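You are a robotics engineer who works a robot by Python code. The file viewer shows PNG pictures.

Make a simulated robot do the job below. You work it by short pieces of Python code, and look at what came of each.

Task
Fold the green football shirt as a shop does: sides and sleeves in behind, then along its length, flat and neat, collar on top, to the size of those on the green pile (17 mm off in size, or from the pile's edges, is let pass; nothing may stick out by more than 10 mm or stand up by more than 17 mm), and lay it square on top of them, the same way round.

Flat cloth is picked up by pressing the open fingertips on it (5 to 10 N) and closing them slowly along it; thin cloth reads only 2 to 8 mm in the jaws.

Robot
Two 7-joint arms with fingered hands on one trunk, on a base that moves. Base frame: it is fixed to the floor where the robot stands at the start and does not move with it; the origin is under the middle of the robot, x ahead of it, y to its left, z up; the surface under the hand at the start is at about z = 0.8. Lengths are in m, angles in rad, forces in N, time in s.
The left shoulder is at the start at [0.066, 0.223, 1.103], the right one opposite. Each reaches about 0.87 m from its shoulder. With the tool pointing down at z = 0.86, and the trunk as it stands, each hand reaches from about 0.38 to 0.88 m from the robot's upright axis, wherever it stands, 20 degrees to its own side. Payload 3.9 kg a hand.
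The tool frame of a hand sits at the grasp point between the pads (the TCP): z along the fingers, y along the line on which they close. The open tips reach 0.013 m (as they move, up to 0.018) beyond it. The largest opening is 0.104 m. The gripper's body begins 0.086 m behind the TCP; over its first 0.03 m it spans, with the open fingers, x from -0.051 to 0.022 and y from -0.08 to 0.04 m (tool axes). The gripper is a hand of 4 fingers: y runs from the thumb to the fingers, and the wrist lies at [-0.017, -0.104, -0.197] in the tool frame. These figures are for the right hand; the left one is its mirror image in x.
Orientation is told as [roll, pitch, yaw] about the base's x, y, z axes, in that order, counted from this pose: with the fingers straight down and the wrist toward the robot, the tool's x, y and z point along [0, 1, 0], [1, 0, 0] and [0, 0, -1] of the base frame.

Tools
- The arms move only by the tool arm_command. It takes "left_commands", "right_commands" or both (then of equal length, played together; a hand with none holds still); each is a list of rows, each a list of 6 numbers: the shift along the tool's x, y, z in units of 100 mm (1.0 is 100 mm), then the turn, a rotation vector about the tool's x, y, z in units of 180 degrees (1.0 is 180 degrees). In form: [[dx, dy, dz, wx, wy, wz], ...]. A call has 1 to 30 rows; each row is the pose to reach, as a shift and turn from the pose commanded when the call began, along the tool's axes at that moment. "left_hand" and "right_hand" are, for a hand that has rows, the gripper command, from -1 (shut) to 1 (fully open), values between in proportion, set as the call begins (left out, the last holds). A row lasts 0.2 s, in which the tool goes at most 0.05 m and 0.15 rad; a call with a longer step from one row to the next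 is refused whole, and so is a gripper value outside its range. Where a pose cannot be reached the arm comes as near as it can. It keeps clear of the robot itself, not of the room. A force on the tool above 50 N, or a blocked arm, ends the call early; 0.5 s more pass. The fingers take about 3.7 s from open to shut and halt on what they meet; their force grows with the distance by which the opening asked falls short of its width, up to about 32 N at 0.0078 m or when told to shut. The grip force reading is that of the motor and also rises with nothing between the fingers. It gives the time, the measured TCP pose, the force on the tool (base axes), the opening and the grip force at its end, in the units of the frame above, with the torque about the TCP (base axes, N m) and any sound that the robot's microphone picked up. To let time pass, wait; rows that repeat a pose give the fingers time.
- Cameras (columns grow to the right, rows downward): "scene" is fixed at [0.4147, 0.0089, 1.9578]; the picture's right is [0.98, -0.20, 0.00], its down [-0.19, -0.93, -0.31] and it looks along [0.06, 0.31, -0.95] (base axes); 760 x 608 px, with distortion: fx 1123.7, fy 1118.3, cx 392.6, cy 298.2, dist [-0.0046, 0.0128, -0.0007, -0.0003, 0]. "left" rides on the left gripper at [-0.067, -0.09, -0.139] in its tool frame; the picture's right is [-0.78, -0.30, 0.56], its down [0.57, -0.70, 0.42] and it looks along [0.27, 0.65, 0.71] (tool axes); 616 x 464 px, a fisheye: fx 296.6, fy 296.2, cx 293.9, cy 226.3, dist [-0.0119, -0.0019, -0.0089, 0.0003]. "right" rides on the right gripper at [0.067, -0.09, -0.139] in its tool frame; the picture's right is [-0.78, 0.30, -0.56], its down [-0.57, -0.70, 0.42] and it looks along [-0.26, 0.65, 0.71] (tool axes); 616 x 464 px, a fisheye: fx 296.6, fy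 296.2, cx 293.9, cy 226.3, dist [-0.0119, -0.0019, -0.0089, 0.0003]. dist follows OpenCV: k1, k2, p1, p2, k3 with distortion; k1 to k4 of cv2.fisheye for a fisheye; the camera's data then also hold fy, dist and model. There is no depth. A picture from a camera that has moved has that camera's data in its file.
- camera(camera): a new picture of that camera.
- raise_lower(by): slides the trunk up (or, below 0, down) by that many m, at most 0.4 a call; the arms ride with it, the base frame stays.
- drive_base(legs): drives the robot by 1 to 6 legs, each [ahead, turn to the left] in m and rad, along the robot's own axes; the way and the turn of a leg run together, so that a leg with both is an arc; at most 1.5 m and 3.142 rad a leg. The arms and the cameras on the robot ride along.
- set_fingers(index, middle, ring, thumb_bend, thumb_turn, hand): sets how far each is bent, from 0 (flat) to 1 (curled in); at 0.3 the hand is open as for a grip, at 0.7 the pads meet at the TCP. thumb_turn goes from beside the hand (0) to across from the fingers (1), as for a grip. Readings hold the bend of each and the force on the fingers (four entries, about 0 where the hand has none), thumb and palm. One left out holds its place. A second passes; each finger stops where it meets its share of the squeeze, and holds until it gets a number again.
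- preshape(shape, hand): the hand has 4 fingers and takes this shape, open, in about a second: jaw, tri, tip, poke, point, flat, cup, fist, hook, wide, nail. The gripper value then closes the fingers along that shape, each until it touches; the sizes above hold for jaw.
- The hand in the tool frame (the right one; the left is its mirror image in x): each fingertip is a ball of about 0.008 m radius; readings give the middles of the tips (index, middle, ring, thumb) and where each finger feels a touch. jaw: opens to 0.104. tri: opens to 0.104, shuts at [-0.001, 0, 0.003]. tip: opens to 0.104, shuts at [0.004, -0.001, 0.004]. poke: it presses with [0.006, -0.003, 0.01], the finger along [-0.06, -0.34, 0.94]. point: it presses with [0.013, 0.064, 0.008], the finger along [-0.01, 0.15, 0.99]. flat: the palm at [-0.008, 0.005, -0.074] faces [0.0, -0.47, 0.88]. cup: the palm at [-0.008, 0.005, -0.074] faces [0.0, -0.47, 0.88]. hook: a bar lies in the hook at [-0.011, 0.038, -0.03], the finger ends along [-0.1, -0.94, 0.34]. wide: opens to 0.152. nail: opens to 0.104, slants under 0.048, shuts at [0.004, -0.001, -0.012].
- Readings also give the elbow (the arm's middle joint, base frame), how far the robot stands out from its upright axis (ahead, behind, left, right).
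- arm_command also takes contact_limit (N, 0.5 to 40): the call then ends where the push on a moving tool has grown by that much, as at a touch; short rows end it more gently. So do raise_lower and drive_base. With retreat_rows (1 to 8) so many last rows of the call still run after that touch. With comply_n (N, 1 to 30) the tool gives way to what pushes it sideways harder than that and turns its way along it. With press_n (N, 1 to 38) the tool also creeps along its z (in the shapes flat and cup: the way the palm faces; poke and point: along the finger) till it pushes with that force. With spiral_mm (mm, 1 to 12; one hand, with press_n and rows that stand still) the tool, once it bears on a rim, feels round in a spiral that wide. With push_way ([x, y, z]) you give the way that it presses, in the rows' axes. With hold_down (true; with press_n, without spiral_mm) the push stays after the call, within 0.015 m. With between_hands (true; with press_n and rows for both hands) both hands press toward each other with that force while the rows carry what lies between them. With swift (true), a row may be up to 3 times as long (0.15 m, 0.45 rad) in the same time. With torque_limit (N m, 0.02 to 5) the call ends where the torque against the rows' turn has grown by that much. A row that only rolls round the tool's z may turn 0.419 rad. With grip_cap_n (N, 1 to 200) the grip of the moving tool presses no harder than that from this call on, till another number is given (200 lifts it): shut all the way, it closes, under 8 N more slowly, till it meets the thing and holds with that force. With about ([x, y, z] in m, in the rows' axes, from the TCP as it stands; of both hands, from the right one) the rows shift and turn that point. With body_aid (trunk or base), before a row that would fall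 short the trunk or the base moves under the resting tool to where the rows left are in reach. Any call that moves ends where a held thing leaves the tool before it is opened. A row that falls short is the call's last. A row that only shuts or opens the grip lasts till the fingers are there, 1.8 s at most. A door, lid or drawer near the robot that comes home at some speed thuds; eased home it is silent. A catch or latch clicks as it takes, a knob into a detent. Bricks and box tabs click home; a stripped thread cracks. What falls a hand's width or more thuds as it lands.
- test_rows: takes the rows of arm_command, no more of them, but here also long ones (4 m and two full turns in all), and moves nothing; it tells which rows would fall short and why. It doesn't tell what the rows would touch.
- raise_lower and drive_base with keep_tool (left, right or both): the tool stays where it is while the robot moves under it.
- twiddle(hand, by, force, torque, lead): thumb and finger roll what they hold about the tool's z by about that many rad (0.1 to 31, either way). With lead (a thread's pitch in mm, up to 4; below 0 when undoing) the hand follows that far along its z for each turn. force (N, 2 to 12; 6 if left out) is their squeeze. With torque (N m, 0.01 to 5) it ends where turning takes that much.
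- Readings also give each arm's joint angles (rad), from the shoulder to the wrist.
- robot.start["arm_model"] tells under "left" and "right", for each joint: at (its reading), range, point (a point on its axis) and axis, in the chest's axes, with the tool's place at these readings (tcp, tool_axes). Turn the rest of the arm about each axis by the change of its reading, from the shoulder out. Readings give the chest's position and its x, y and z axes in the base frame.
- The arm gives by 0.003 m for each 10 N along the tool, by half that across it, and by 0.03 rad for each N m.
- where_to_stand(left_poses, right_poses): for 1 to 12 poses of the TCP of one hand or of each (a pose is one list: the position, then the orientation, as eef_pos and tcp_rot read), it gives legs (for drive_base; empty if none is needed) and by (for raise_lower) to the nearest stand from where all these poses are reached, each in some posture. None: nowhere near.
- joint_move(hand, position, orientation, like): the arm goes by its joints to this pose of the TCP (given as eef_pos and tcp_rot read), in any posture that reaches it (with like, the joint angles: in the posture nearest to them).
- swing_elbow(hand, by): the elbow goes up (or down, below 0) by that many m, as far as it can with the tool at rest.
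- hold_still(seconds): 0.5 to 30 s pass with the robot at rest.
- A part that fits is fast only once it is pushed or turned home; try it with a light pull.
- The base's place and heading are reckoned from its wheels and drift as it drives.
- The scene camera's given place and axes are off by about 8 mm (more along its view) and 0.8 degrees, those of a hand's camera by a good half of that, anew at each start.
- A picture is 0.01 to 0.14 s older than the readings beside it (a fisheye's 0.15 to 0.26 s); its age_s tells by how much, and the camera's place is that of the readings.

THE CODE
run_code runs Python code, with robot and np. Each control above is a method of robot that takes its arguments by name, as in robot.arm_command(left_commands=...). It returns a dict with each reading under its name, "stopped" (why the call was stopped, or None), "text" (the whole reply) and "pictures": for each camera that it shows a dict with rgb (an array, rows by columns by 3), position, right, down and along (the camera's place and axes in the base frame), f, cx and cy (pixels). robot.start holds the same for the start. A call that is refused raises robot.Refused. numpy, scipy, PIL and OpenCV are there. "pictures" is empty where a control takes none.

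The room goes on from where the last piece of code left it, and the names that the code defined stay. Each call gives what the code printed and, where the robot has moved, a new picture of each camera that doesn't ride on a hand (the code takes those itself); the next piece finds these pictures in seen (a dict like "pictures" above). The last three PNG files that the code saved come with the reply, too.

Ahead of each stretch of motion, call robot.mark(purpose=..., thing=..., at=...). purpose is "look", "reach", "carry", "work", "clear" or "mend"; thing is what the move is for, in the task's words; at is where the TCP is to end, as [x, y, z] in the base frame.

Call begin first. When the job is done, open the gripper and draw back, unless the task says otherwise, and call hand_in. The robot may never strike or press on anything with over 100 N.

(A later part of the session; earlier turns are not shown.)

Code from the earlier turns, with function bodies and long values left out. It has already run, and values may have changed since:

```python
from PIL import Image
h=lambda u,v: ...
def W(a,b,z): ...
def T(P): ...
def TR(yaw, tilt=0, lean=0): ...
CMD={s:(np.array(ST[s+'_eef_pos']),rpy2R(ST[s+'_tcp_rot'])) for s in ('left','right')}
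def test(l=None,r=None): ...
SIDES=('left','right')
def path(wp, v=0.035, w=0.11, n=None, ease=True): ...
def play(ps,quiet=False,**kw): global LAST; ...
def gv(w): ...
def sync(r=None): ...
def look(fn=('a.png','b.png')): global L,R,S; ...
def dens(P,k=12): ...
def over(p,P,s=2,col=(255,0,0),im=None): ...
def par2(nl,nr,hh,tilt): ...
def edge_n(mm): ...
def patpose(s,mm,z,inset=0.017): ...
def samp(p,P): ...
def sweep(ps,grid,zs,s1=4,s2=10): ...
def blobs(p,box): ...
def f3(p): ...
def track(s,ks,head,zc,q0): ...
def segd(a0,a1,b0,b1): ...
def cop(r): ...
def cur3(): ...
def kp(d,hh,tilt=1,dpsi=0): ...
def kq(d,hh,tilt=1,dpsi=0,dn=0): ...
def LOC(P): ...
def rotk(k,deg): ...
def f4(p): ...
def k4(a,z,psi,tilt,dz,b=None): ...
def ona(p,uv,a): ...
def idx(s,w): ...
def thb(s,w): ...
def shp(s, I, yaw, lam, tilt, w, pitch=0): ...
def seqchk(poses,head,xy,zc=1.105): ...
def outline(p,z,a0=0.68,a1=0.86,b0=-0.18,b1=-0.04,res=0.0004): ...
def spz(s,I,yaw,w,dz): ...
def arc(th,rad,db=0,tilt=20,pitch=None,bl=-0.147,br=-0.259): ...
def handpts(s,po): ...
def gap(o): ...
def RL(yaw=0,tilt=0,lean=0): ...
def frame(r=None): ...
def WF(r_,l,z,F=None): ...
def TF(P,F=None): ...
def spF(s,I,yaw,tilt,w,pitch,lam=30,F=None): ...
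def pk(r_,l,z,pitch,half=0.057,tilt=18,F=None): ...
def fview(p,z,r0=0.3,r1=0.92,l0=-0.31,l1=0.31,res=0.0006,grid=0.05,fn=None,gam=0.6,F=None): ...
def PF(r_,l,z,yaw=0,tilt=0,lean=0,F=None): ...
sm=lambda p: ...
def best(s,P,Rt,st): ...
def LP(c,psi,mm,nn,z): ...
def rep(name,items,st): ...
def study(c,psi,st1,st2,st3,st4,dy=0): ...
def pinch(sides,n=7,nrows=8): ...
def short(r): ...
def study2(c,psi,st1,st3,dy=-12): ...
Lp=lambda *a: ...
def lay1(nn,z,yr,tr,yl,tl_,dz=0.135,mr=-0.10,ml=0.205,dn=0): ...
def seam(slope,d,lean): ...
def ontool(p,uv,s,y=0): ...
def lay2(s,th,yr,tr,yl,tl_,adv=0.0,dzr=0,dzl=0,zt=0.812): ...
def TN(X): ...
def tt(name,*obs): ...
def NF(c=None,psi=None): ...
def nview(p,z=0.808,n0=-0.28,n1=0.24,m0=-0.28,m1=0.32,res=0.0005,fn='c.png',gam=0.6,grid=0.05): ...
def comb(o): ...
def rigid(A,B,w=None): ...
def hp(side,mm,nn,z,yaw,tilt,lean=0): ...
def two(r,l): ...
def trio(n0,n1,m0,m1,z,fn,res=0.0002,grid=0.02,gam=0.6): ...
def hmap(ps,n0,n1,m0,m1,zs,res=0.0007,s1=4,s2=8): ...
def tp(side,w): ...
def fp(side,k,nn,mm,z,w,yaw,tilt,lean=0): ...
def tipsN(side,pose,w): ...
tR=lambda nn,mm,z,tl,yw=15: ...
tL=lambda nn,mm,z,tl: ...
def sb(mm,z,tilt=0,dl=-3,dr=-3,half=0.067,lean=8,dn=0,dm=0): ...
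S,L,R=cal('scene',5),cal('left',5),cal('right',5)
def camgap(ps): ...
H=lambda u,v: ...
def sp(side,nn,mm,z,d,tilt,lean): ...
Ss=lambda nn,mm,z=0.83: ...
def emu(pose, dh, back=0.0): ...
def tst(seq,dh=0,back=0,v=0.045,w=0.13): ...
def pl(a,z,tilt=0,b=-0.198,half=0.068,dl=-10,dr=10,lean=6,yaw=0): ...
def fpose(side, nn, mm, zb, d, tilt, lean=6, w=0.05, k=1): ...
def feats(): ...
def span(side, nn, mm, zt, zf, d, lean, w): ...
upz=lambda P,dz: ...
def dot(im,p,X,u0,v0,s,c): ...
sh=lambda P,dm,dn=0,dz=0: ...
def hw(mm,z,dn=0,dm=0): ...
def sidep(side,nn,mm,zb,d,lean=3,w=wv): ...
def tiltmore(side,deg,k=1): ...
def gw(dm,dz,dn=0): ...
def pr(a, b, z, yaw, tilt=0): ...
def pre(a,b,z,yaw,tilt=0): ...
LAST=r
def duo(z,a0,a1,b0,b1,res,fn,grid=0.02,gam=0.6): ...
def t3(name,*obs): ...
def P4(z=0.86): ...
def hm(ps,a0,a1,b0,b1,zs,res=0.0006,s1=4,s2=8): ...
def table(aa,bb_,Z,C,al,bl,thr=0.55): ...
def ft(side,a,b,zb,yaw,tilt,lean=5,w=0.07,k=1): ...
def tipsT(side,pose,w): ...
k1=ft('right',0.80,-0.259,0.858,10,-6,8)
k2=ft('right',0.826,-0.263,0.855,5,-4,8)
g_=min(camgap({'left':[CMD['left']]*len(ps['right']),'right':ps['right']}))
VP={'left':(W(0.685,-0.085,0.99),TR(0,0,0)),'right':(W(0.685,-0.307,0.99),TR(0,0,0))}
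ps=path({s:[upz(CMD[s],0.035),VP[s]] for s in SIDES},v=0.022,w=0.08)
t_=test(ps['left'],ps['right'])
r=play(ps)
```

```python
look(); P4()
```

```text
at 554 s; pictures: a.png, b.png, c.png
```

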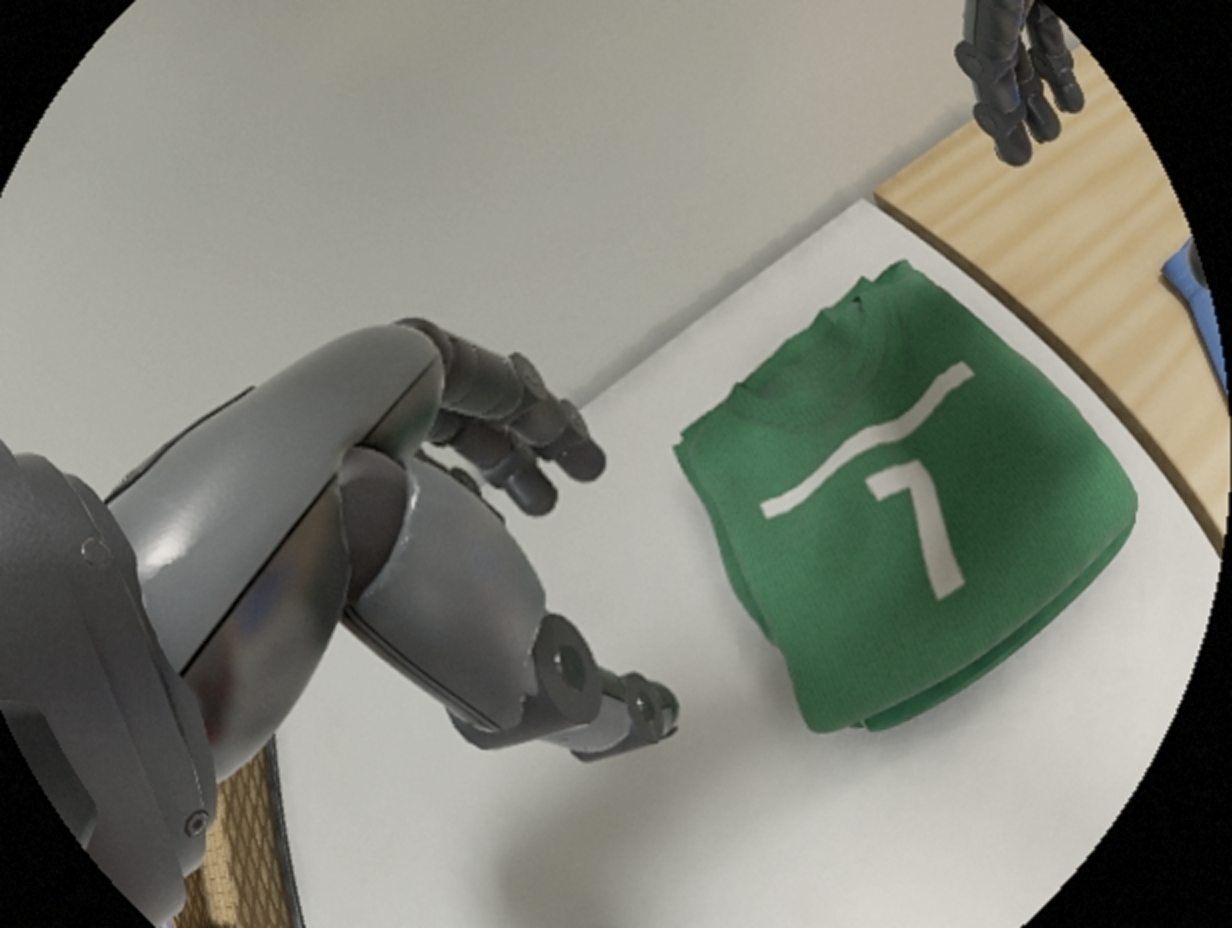

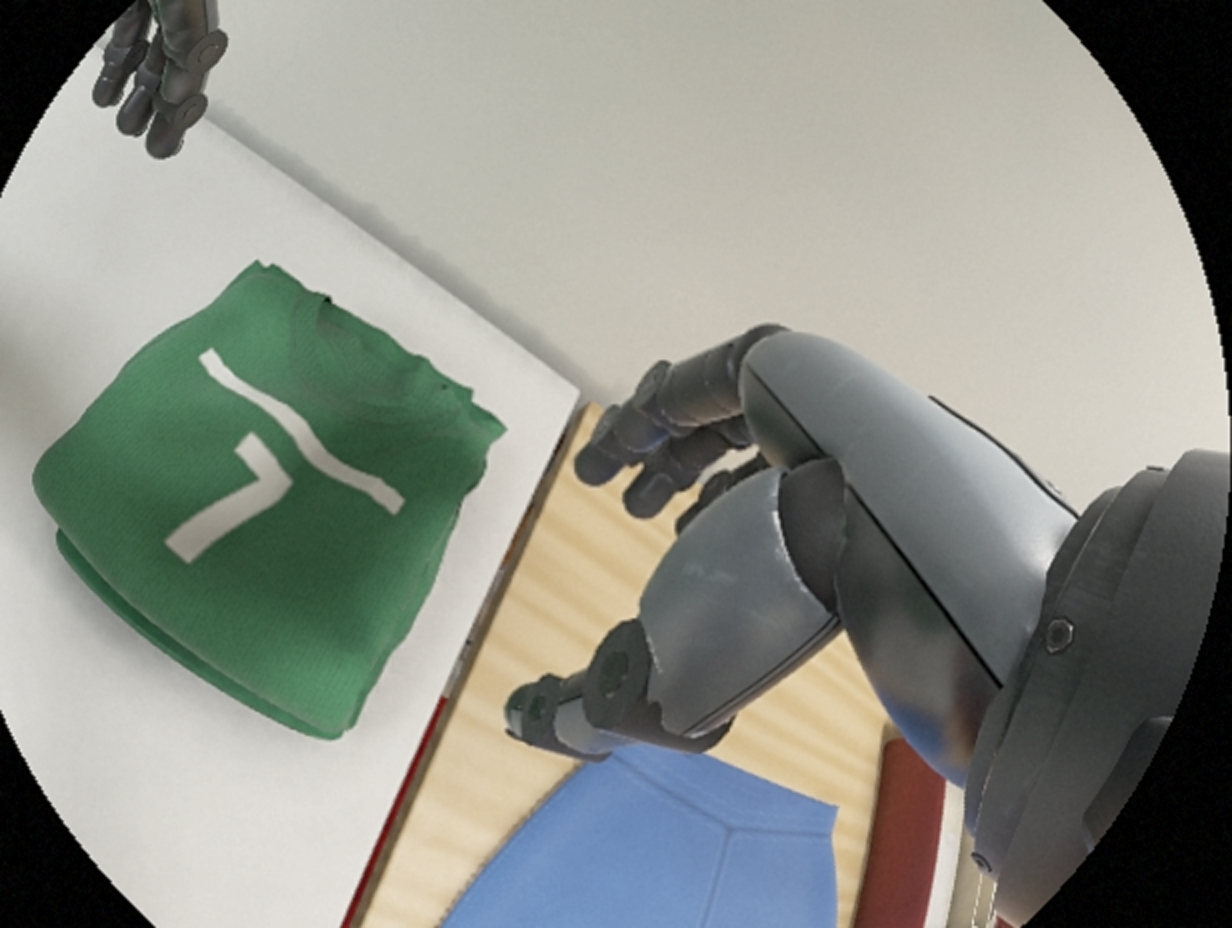

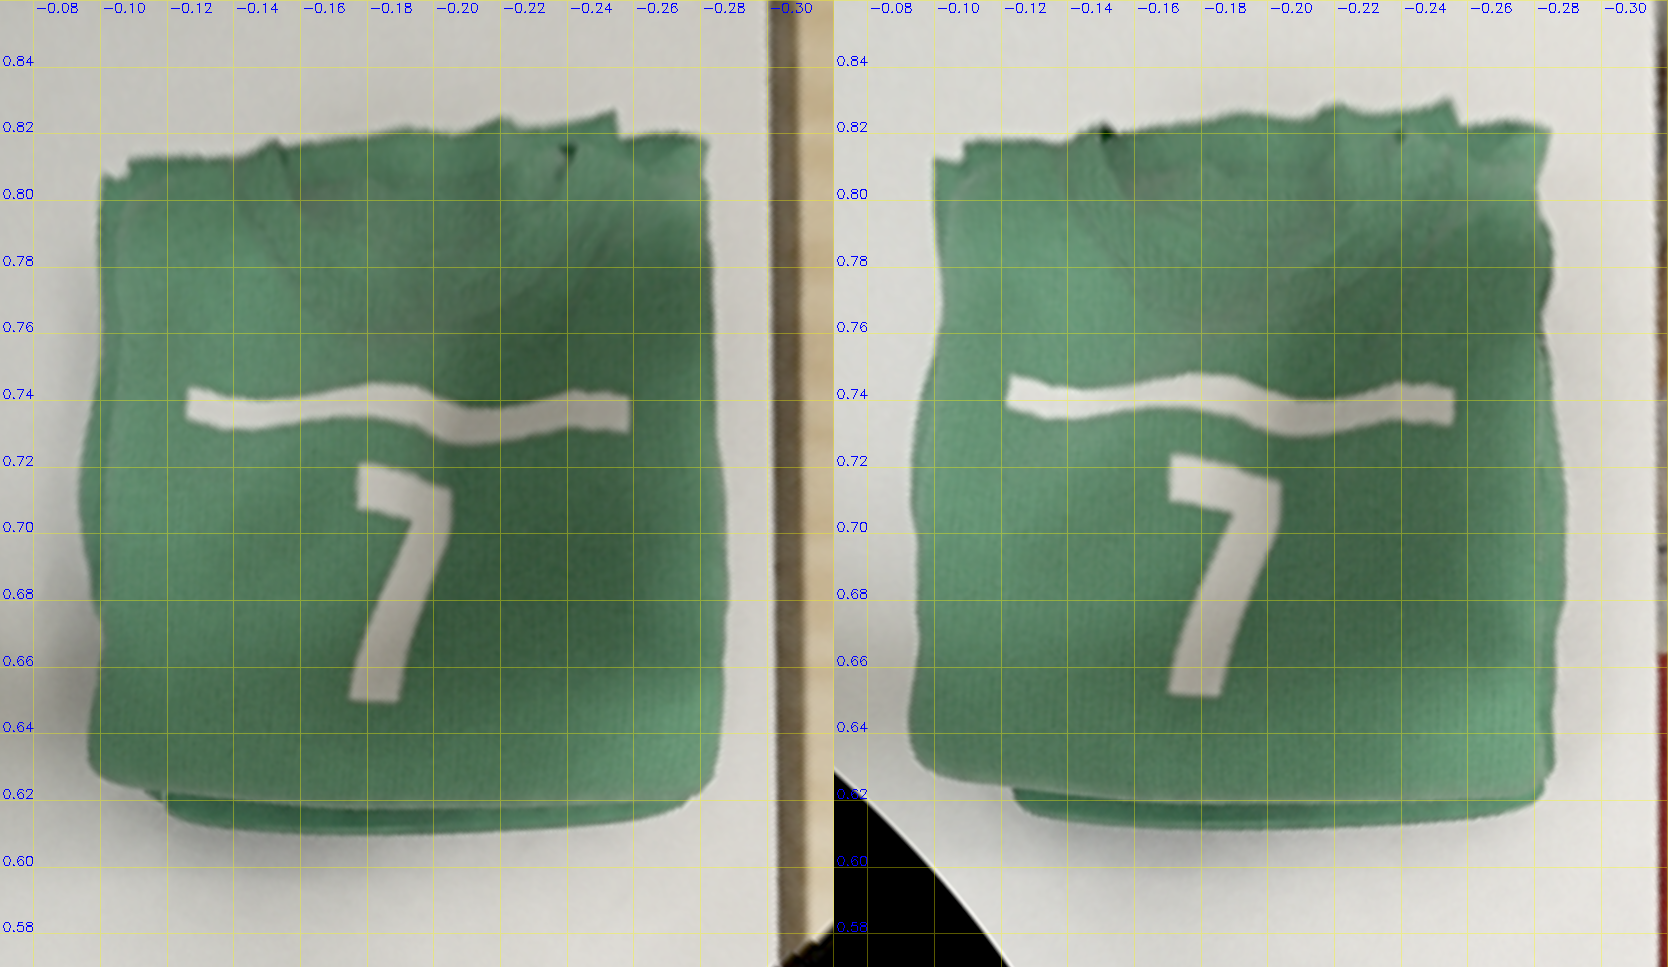

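```python
HM=hm([L,R],0.60,0.84,-0.30,-0.09,np.arange(0.835,0.90,0.001))
table(*HM,np.arange(0.825,0.615,-0.0125),np.arange(-0.10,-0.295,-0.0125),thr=0.45)
for s in SIDES: print(s,T(CMD[s][0]).round(3))
print(tp('left',0.068).round(4)); print(tp('left',0.0).round(4))
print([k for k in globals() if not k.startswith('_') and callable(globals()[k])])
```

```text
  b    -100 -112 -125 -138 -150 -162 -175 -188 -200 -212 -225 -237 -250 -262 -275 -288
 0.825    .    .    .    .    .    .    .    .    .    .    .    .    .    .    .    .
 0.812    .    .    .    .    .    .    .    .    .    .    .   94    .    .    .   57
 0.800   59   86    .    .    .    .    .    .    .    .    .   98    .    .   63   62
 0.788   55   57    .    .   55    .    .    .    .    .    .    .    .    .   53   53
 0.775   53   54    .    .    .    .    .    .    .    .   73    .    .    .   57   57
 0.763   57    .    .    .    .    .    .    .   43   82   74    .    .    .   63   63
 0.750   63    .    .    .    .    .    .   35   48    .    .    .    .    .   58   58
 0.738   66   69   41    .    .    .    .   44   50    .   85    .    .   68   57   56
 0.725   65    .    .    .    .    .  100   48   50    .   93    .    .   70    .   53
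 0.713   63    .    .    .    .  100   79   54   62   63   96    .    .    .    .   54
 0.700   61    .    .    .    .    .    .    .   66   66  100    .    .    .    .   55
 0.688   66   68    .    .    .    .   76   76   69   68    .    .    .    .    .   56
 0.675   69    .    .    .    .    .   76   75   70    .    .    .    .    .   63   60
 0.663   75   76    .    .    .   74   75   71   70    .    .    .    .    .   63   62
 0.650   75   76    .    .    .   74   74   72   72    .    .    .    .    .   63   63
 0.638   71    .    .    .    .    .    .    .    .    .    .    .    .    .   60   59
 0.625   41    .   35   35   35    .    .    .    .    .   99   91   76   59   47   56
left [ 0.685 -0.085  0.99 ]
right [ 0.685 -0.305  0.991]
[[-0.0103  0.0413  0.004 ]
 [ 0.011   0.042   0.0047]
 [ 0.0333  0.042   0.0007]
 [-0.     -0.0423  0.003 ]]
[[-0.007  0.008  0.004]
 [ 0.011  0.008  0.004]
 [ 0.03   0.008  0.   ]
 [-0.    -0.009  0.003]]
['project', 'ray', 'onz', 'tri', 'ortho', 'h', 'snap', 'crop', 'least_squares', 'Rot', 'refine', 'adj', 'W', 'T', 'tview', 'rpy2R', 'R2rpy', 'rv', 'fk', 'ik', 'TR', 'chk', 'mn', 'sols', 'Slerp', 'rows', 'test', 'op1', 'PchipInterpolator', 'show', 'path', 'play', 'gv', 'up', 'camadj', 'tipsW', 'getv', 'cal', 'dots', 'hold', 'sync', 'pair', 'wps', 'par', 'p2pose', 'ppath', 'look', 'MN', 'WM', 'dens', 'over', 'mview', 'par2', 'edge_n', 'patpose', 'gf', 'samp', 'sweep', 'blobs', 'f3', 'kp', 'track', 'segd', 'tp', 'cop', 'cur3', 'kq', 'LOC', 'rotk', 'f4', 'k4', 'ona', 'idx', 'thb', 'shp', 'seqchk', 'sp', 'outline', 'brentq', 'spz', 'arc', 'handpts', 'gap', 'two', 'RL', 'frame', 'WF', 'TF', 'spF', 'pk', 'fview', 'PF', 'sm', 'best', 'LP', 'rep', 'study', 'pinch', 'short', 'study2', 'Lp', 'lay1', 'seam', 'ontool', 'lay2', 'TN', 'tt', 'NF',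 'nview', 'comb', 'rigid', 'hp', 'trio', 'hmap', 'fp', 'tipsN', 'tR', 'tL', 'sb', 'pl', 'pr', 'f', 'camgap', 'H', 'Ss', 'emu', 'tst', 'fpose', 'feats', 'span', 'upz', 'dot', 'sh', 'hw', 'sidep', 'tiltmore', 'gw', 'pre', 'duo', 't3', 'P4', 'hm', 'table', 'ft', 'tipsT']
at 554 s; pictures: none, as the robot has not moved
```

```python
for n,l,r in [('stripeL far',(762,503),(210,349)),('stripeL near',(769,517),(199,361)),('stripeR far',(964,362),(404,500)),('stripeR near',(973,375),(395,514)),
 ('7 tl',(866,478),(251,433)),('7 tl2',(877,499),(236,447)),('7 tr',(917,461),(292,483)),('7 bl',(941,599),(165,545)),('7 br',(964,585),(189,562)),
 ('hem L corner',(672,446),(257,260)),('hem L2',(681,432),(272,263)),('hem R corner',(907,260),(508,431)),('hem R2',(865,276),(473,389)),('collar L',(738,383),(329,297))]:
    t3(n,(L,h(*l)),(R,h(*r)))
def cr(p,u0,v0,u1,v1,k=4):
    im=(255*(p['rgb'][v0:v1,u0:u1]/255.)**0.6).astype(np.uint8)
    return np.asarray(Image.fromarray(im).resize(((u1-u0)*k,(v1-v0)*k),Image.BICUBIC))
Image.fromarray(cr(L,320,115,580,380,5)).save('a.png')
Image.fromarray(cr(R,5,115,265,380,5)).save('b.png')
```

```text
stripeL far [ 0.7376 -0.129   0.8735] [0.0012 0.0012]
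stripeL near [ 0.7302 -0.1282  0.8706] [0.001 0.001]
stripeR far [ 0.7353 -0.2548  0.8713] [0.0014 0.0014]
stripeR near [ 0.7284 -0.2549  0.8671] [0.0012 0.0012]
7 tl [ 0.7128 -0.1768  0.8805] [0.0007 0.0007]
7 tl2 [ 0.7021 -0.1754  0.88  ] [0.0014 0.0014]
7 tr [ 0.7127 -0.2042  0.8617] [0.0011 0.0011]
7 bl [ 0.648  -0.1749  0.8736] [0.0006 0.0006]
7 br [ 0.6487 -0.1872  0.8691] [0.0015 0.0015]
hem L corner [ 0.8111 -0.1003  0.8585] [0.0018 0.0018]
hem L2 [ 0.8147 -0.1093  0.86  ] [0.0019 0.0019]
hem R corner [ 0.8252 -0.2874  0.8512] [0.0018 0.0018]
hem R2 [ 0.8238 -0.2542  0.865 ] [0.0021 0.0021]
collar L [ 0.8148 -0.1533  0.866 ] [0.002 0.002]
at 554 s; pictures: a.png, b.png
```

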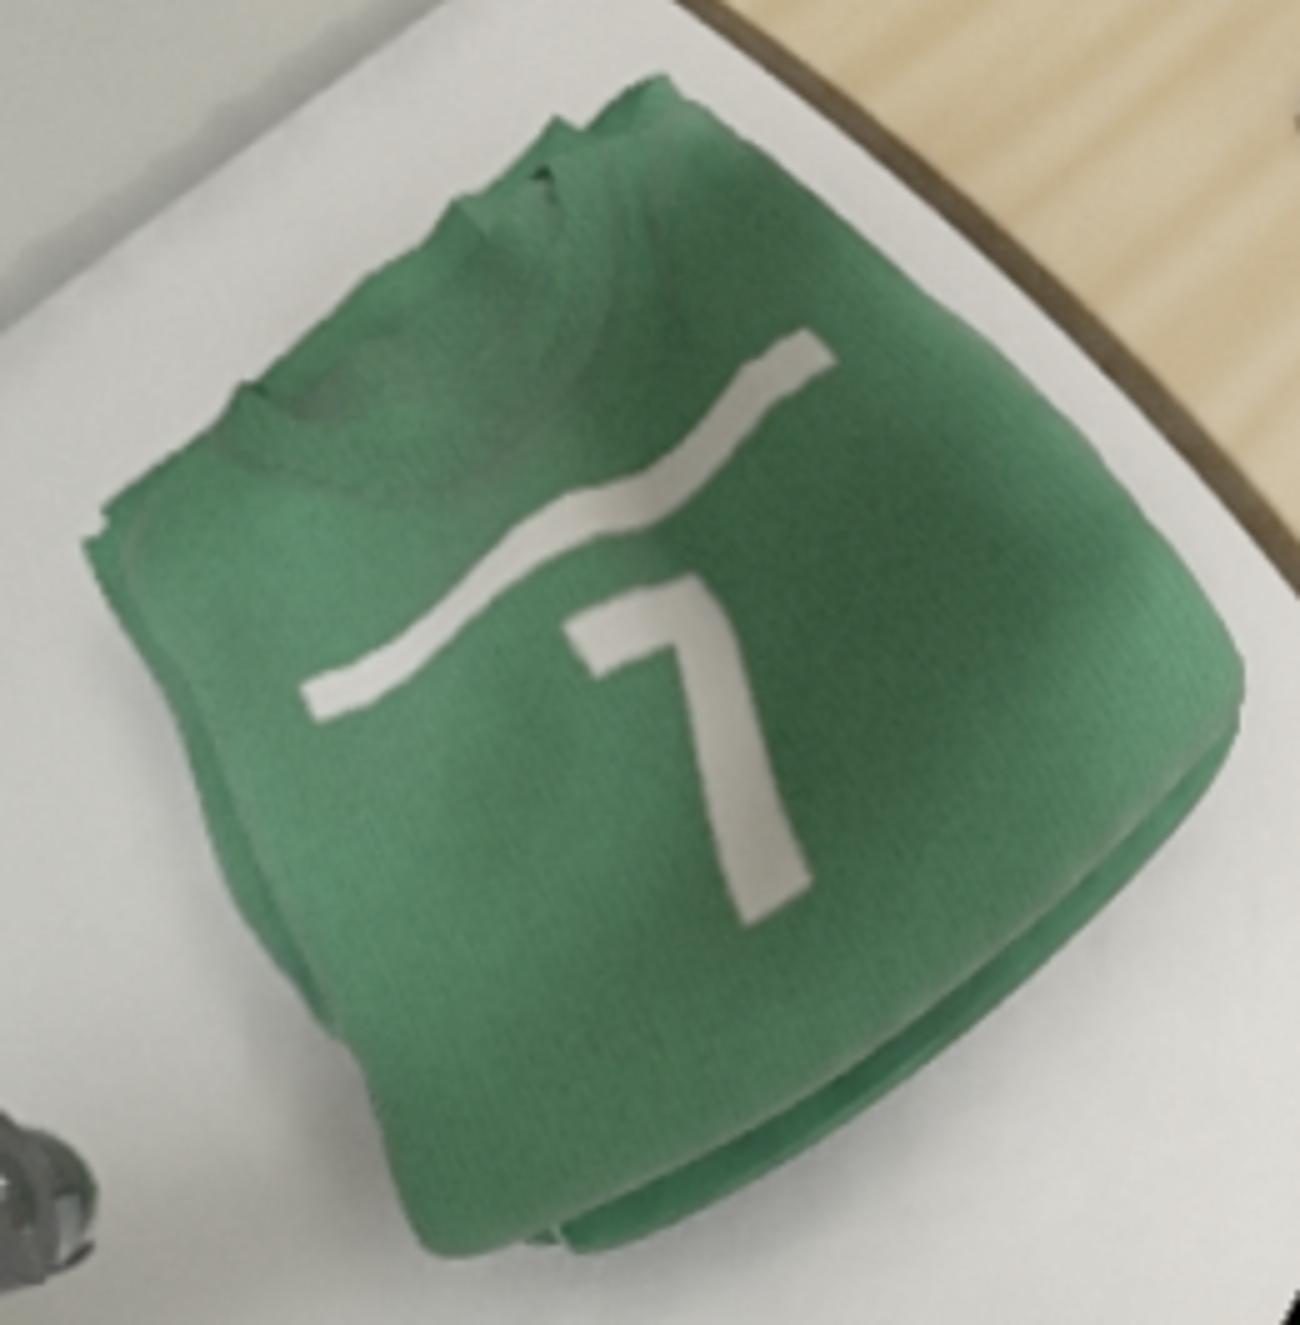

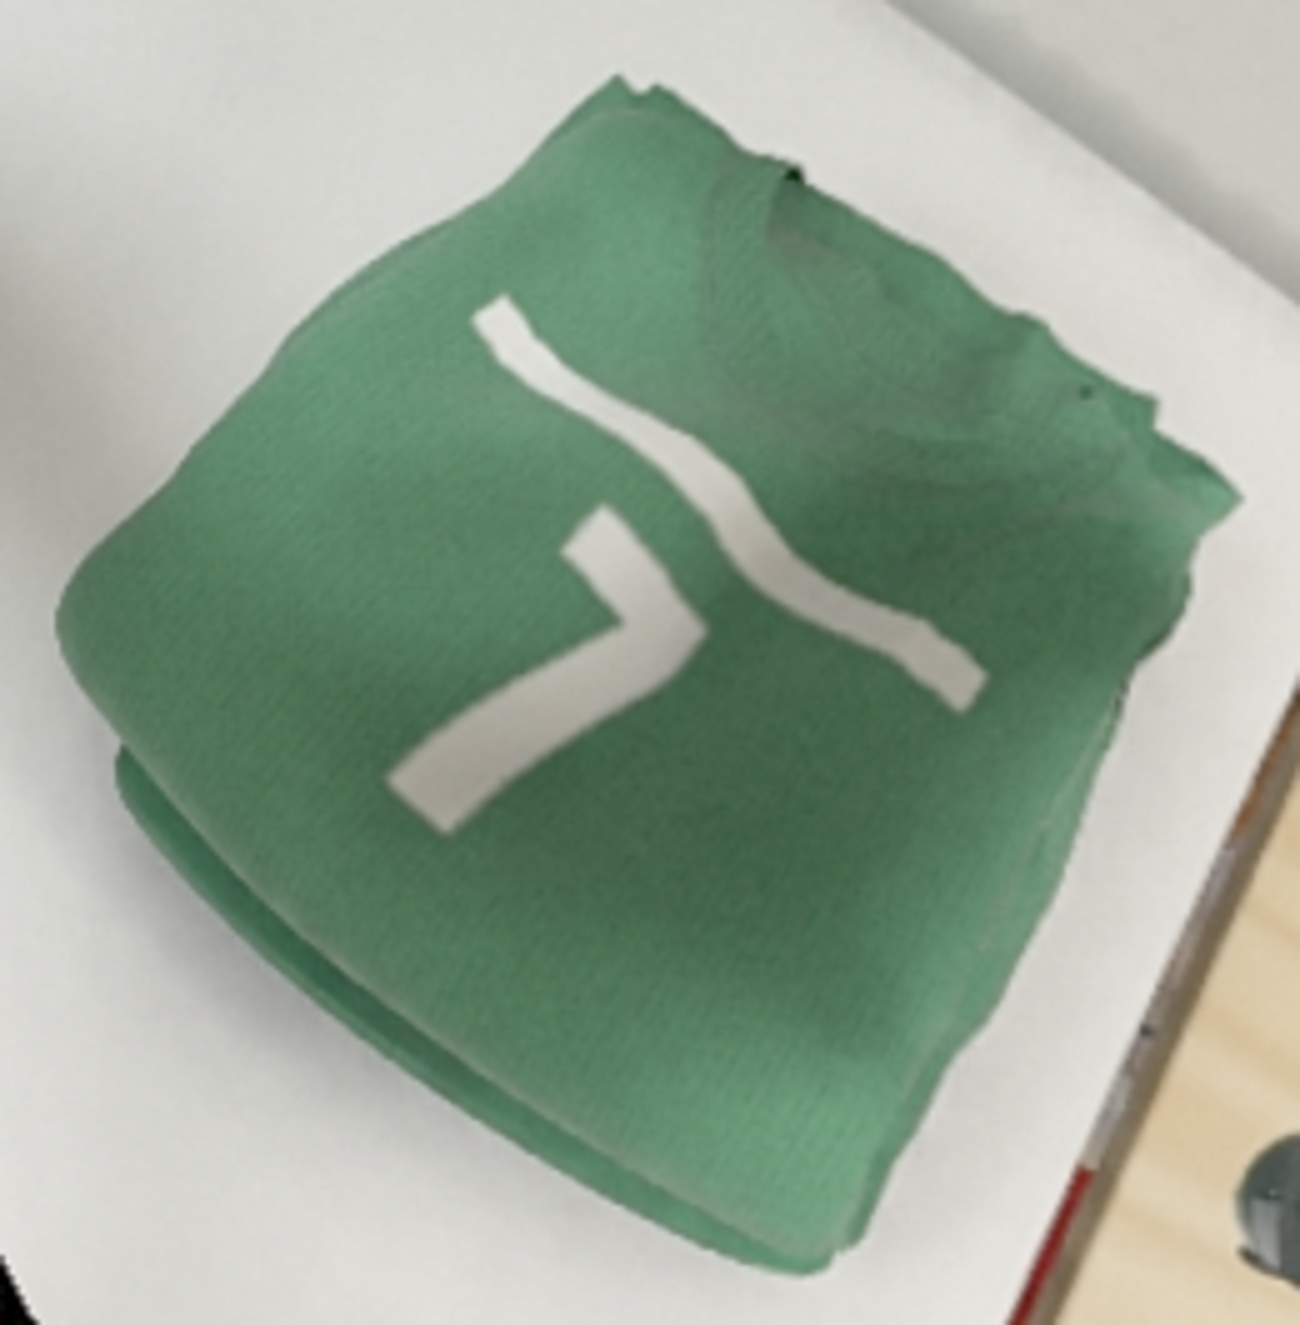

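```python
bc=-0.192
def gp(a,z,tilt=0,db=0.063,toe=8,lean=6,bc_=None,da=(0,0)):
    c=bc if bc_ is None else bc_
    return {'left':(W(a+da[0],c+db,z),TR(-toe,tilt,lean)),'right':(W(a+da[1],c-db,z),TR(toe,tilt,-lean))}
def seq(ws): return {s:[w[s] for w in ws] for s in SIDES}
for tilt in (0,3):
    g=gp(0.802,0.858,tilt,da=(-0.003,0.004))
    ps=path(seq([gp(0.79,0.92,tilt),g]))
    print(tilt,camgap(ps)); print(test(ps['left'],ps['right']))
    for s in SIDES: print(tipsT(s,g[s],0.07))
print(LAST['text'])
```

```text
0 [0.079, 0.062, 0.048, 0.042, 0.046, 0.047, 0.047, 0.048]
every row is in reach
left fingertips at the last pose, as now bent (base frame): [[0.851, 0.041, 0.855], [0.85, 0.063, 0.853], [0.848, 0.085, 0.854], [0.764, 0.045, 0.855]]
right fingertips at the last pose, as now bent (base frame): [[0.878, -0.048, 0.855], [0.886, -0.069, 0.852], [0.894, -0.09, 0.854], [0.801, -0.089, 0.855]]
[[ 0.839 -0.146  0.855]
 [ 0.843 -0.125  0.852]
 [ 0.846 -0.102  0.854]
 [ 0.756 -0.123  0.855]]
[[ 0.846 -0.238  0.855]
 [ 0.85  -0.259  0.852]
 [ 0.853 -0.282  0.854]
 [ 0.763 -0.261  0.855]]
3 [0.079, 0.062, 0.049, 0.044, 0.048, 0.049, 0.049, 0.05]
every row is in reach
left fingertips at the last pose, as now bent (base frame): [[0.851, 0.041, 0.857], [0.85, 0.063, 0.855], [0.849, 0.085, 0.856], [0.765, 0.045, 0.853]]
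right fingertips at the last pose, as now bent (base frame): [[0.878, -0.048, 0.857], [0.886, -0.069, 0.855], [0.894, -0.09, 0.856], [0.801, -0.089, 0.852]]
[[ 0.84  -0.146  0.857]
 [ 0.843 -0.125  0.854]
 [ 0.846 -0.102  0.856]
 [ 0.756 -0.123  0.853]]
[[ 0.847 -0.238  0.857]
 [ 0.85  -0.259  0.854]
 [ 0.853 -0.282  0.856]
 [ 0.763 -0.261  0.853]]
t: 554.3
left_eef_pos: [0.6869, 0.066, 0.9901]
left_tcp_rot: [0.0, 0.0, 0.216]
left_contact_force: [0.5, -0.2, -0.3]
left_wrist_torque: [0.03, 0.04, 0.02]
left_gripper_width: 0.0678
left_grip_force: 0.0
left_shape: jaw
left_bend: [0.44, 0.43, 0.43, 0.44, 0.99]
left_finger forces: [0.1, 0.1, 0.0, 0.1, 0.0, 0.0]
left_fingertips: [[-0.0116, 0.0424, 0.0047], [0.0107, 0.0438, 0.0039], [0.0333, 0.0429, 0.001], [0.0002, -0.0433, 0.0029]]
left_joint angles: [1.581, 0.841, -1.508, 1.747, 1.037, -1.295, 1.566]
left_elbow: [0.3789, 0.347, 1.216]
right_eef_pos: [0.7353, -0.1489, 0.9906]
right_tcp_rot: [0.002, -0.002, 0.218]
right_contact_force: [0.0, 0.2, 0.1]
right_wrist_torque: [-0.04, 0.0, -0.02]
right_gripper_width: 0.0686
right_grip_force: 0.1
right_shape: jaw
right_bend: [0.43, 0.43, 0.43, 0.45, 0.99]
right_finger forces: [0.0, 0.0, 0.0, 0.1, 0.1, 0.1]
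right_fingertips: [[0.0111, 0.043, 0.0046], [-0.0106, 0.0421, 0.0038], [-0.0335, 0.043, -0.0004], [-0.0003, -0.0434, 0.0024]]
right_joint angles: [1.635, 1.119, -1.672, 1.672, 1.311, -0.805, 0.88]
right_elbow: [0.348, -0.3832, 1.2431]
left joints allow a turn about the tool's z of: [2.269, -1.222]
right joints allow a turn about the tool's z of: [0.873, -1.396]
trunk travel left (down, up): [-0.608, 0.332]
robot x, y, heading: [0.0318, 0.0098, 0.013]
stands out: [0.78, 0.24, 0.4, 0.47]
chest position: [0.0318, 0.0072, 1.1578]
chest axes: [[0.9998, 0.0183, -0.0003], [-0.0183, 0.9998, 0.0], [0.0003, 0.0, 1.0]]
at 554 s; pictures: scene
```

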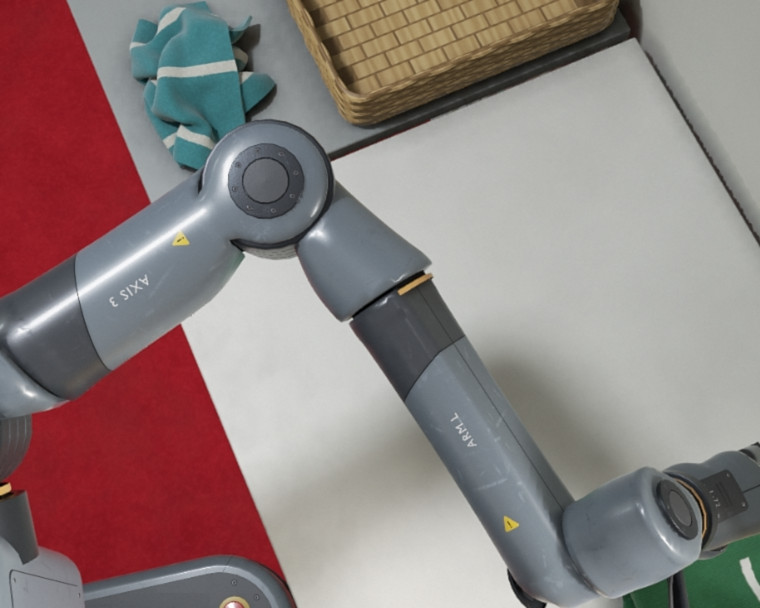

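```python
g=gp(0.803,0.872,0)
ps=path(seq([gp(0.785,0.935,0,db=0.07),g]),v=0.04)
print(camgap(ps)); print(test(ps['left'],ps['right']).split('\n')[0])
robot.mark(purpose='mend',thing='green football shirt',at=[float(x) for x in gp(0.803,0.858)['left'][0]])
r=play(ps,left_hand=gv(0.066),right_hand=gv(0.066))
look(); P4()
```

```text
[0.079, 0.066, 0.06, 0.059, 0.05, 0.048]
every row is in reach
t 556.0 stopped None
left [ 0.8029 -0.1282  0.8725] rot [-6.1  0.   4.6] F [0.3, 0.0, -0.1] w 0.0645 g 0.1 ff [0.1, 0.1, 0.0, 0.0, 0.0, 0.0]
right [ 0.8025 -0.2553  0.8716] rot [ 5.8  0.1 20.6] F [-0.1, 0.2, 0.0] w 0.0658 g 0.0 ff [0.1, 0.1, 0.0, 0.0, 0.0, 0.1]
at 556 s; pictures: scene, a.png, b.png, c.png
```

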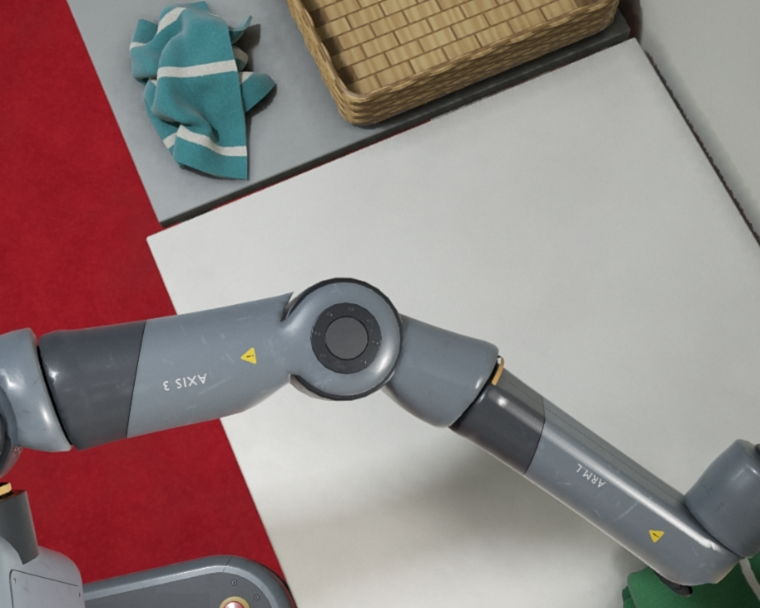

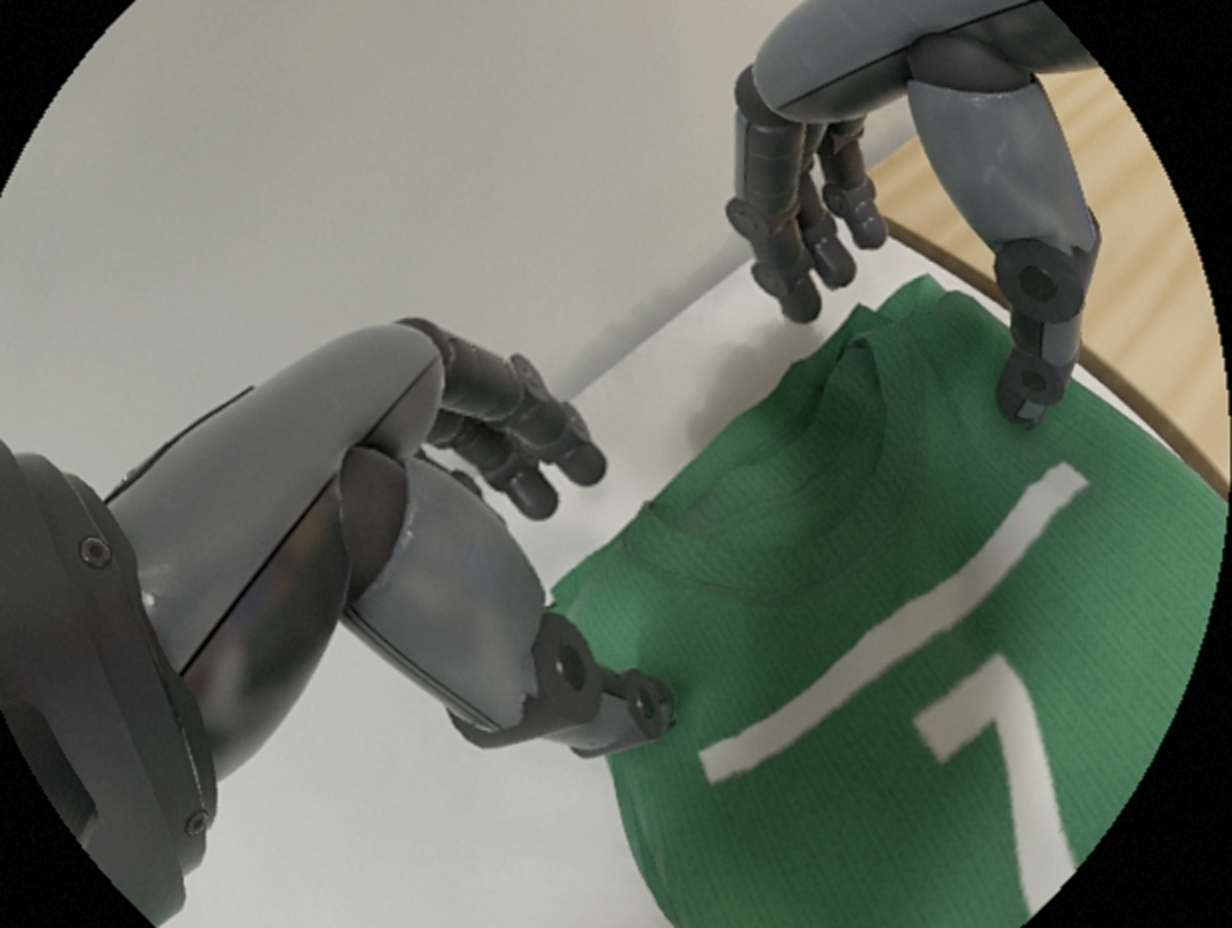

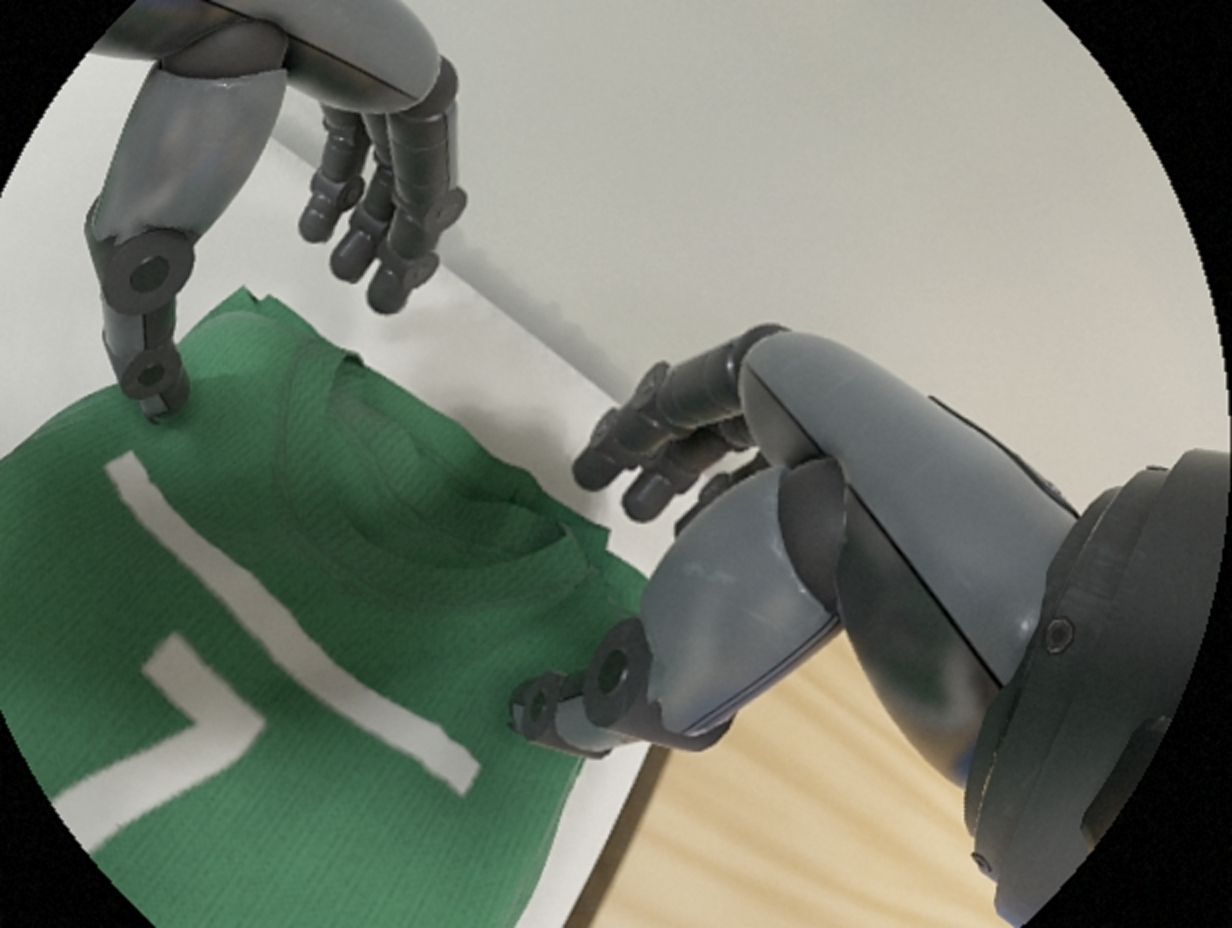

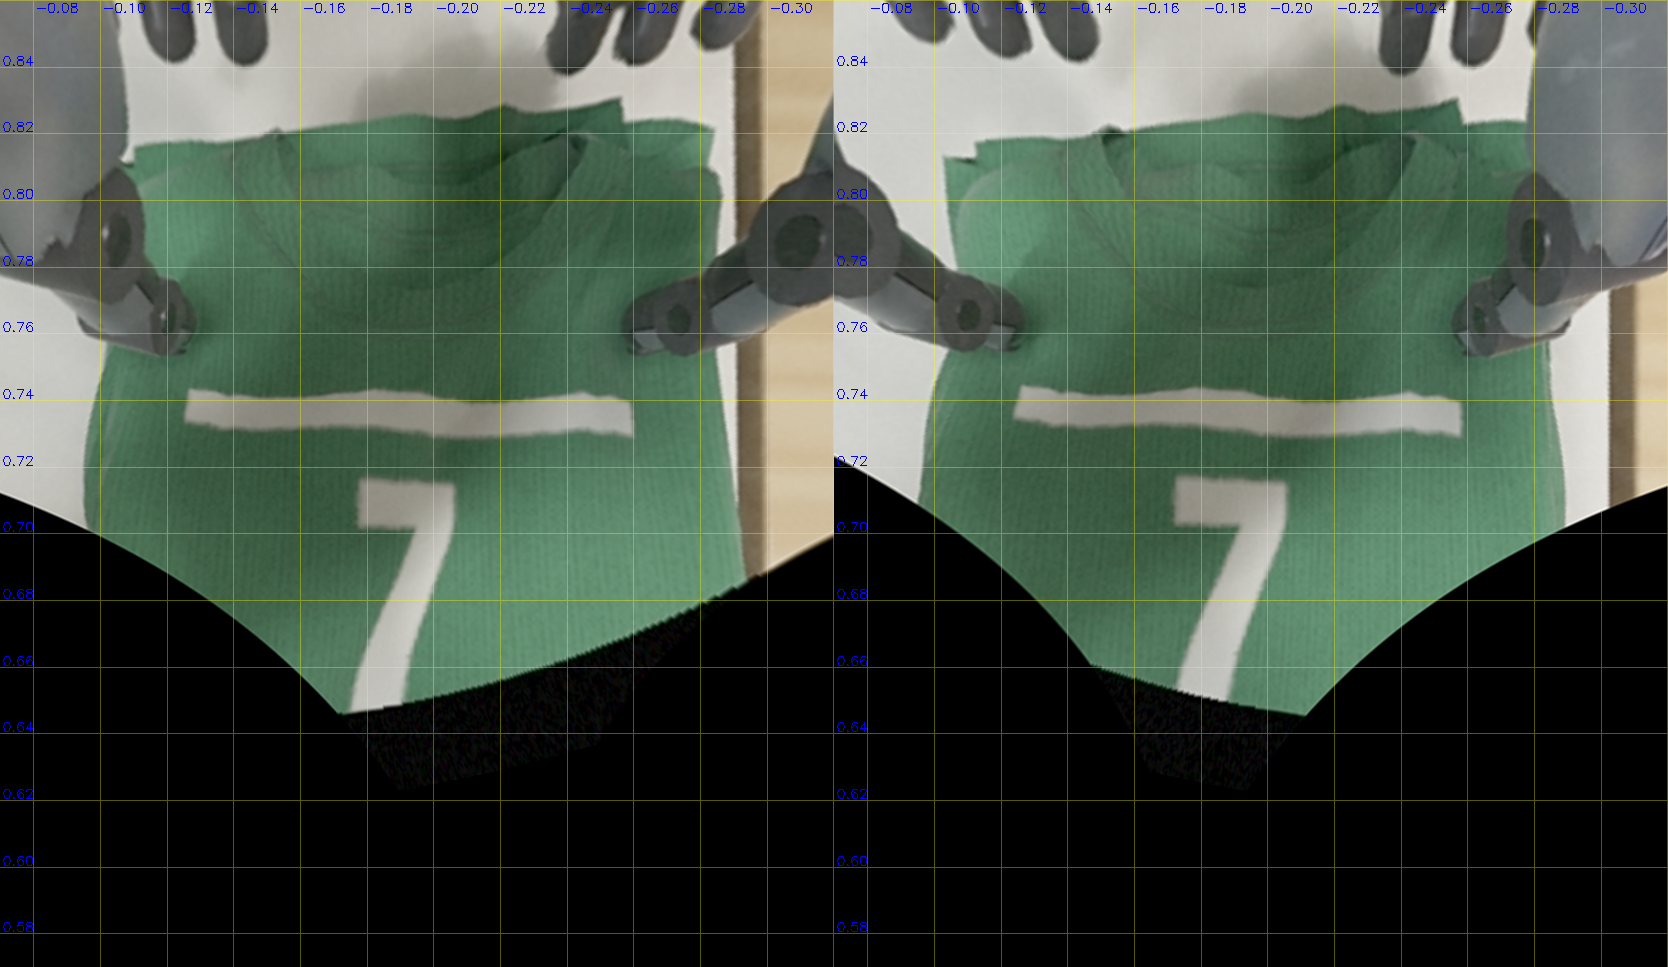

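```python
robot.mark(purpose='reach',thing='green football shirt',at=[float(x) for x in gp(0.803,0.858)['left'][0]])
ps=path(seq([gp(0.803,0.863,0)]),n=2,ease=False)
for s in SIDES: ps[s]=ps[s]+[ps[s][-1]]*3
r=play(ps,press_n=6)
look(); P4(0.852)
```

```text
t 557.9 stopped None
left [ 0.8026 -0.1285  0.8632] rot [-6.1  0.2  4.5] F [0.6, 0.9, 7.2] w 0.0666 g 0.0 ff [0.0, 0.0, 0.0, 0.0, 0.1, 0.0]
right [ 0.8006 -0.2556  0.8636] rot [ 5.6  0.3 20.6] F [2.6, -0.3, 6.9] w 0.0683 g 0.0 ff [0.1, 0.0, 0.0, 0.1, 0.1, 0.0]
at 558 s; pictures: scene, a.png, b.png, c.png
```

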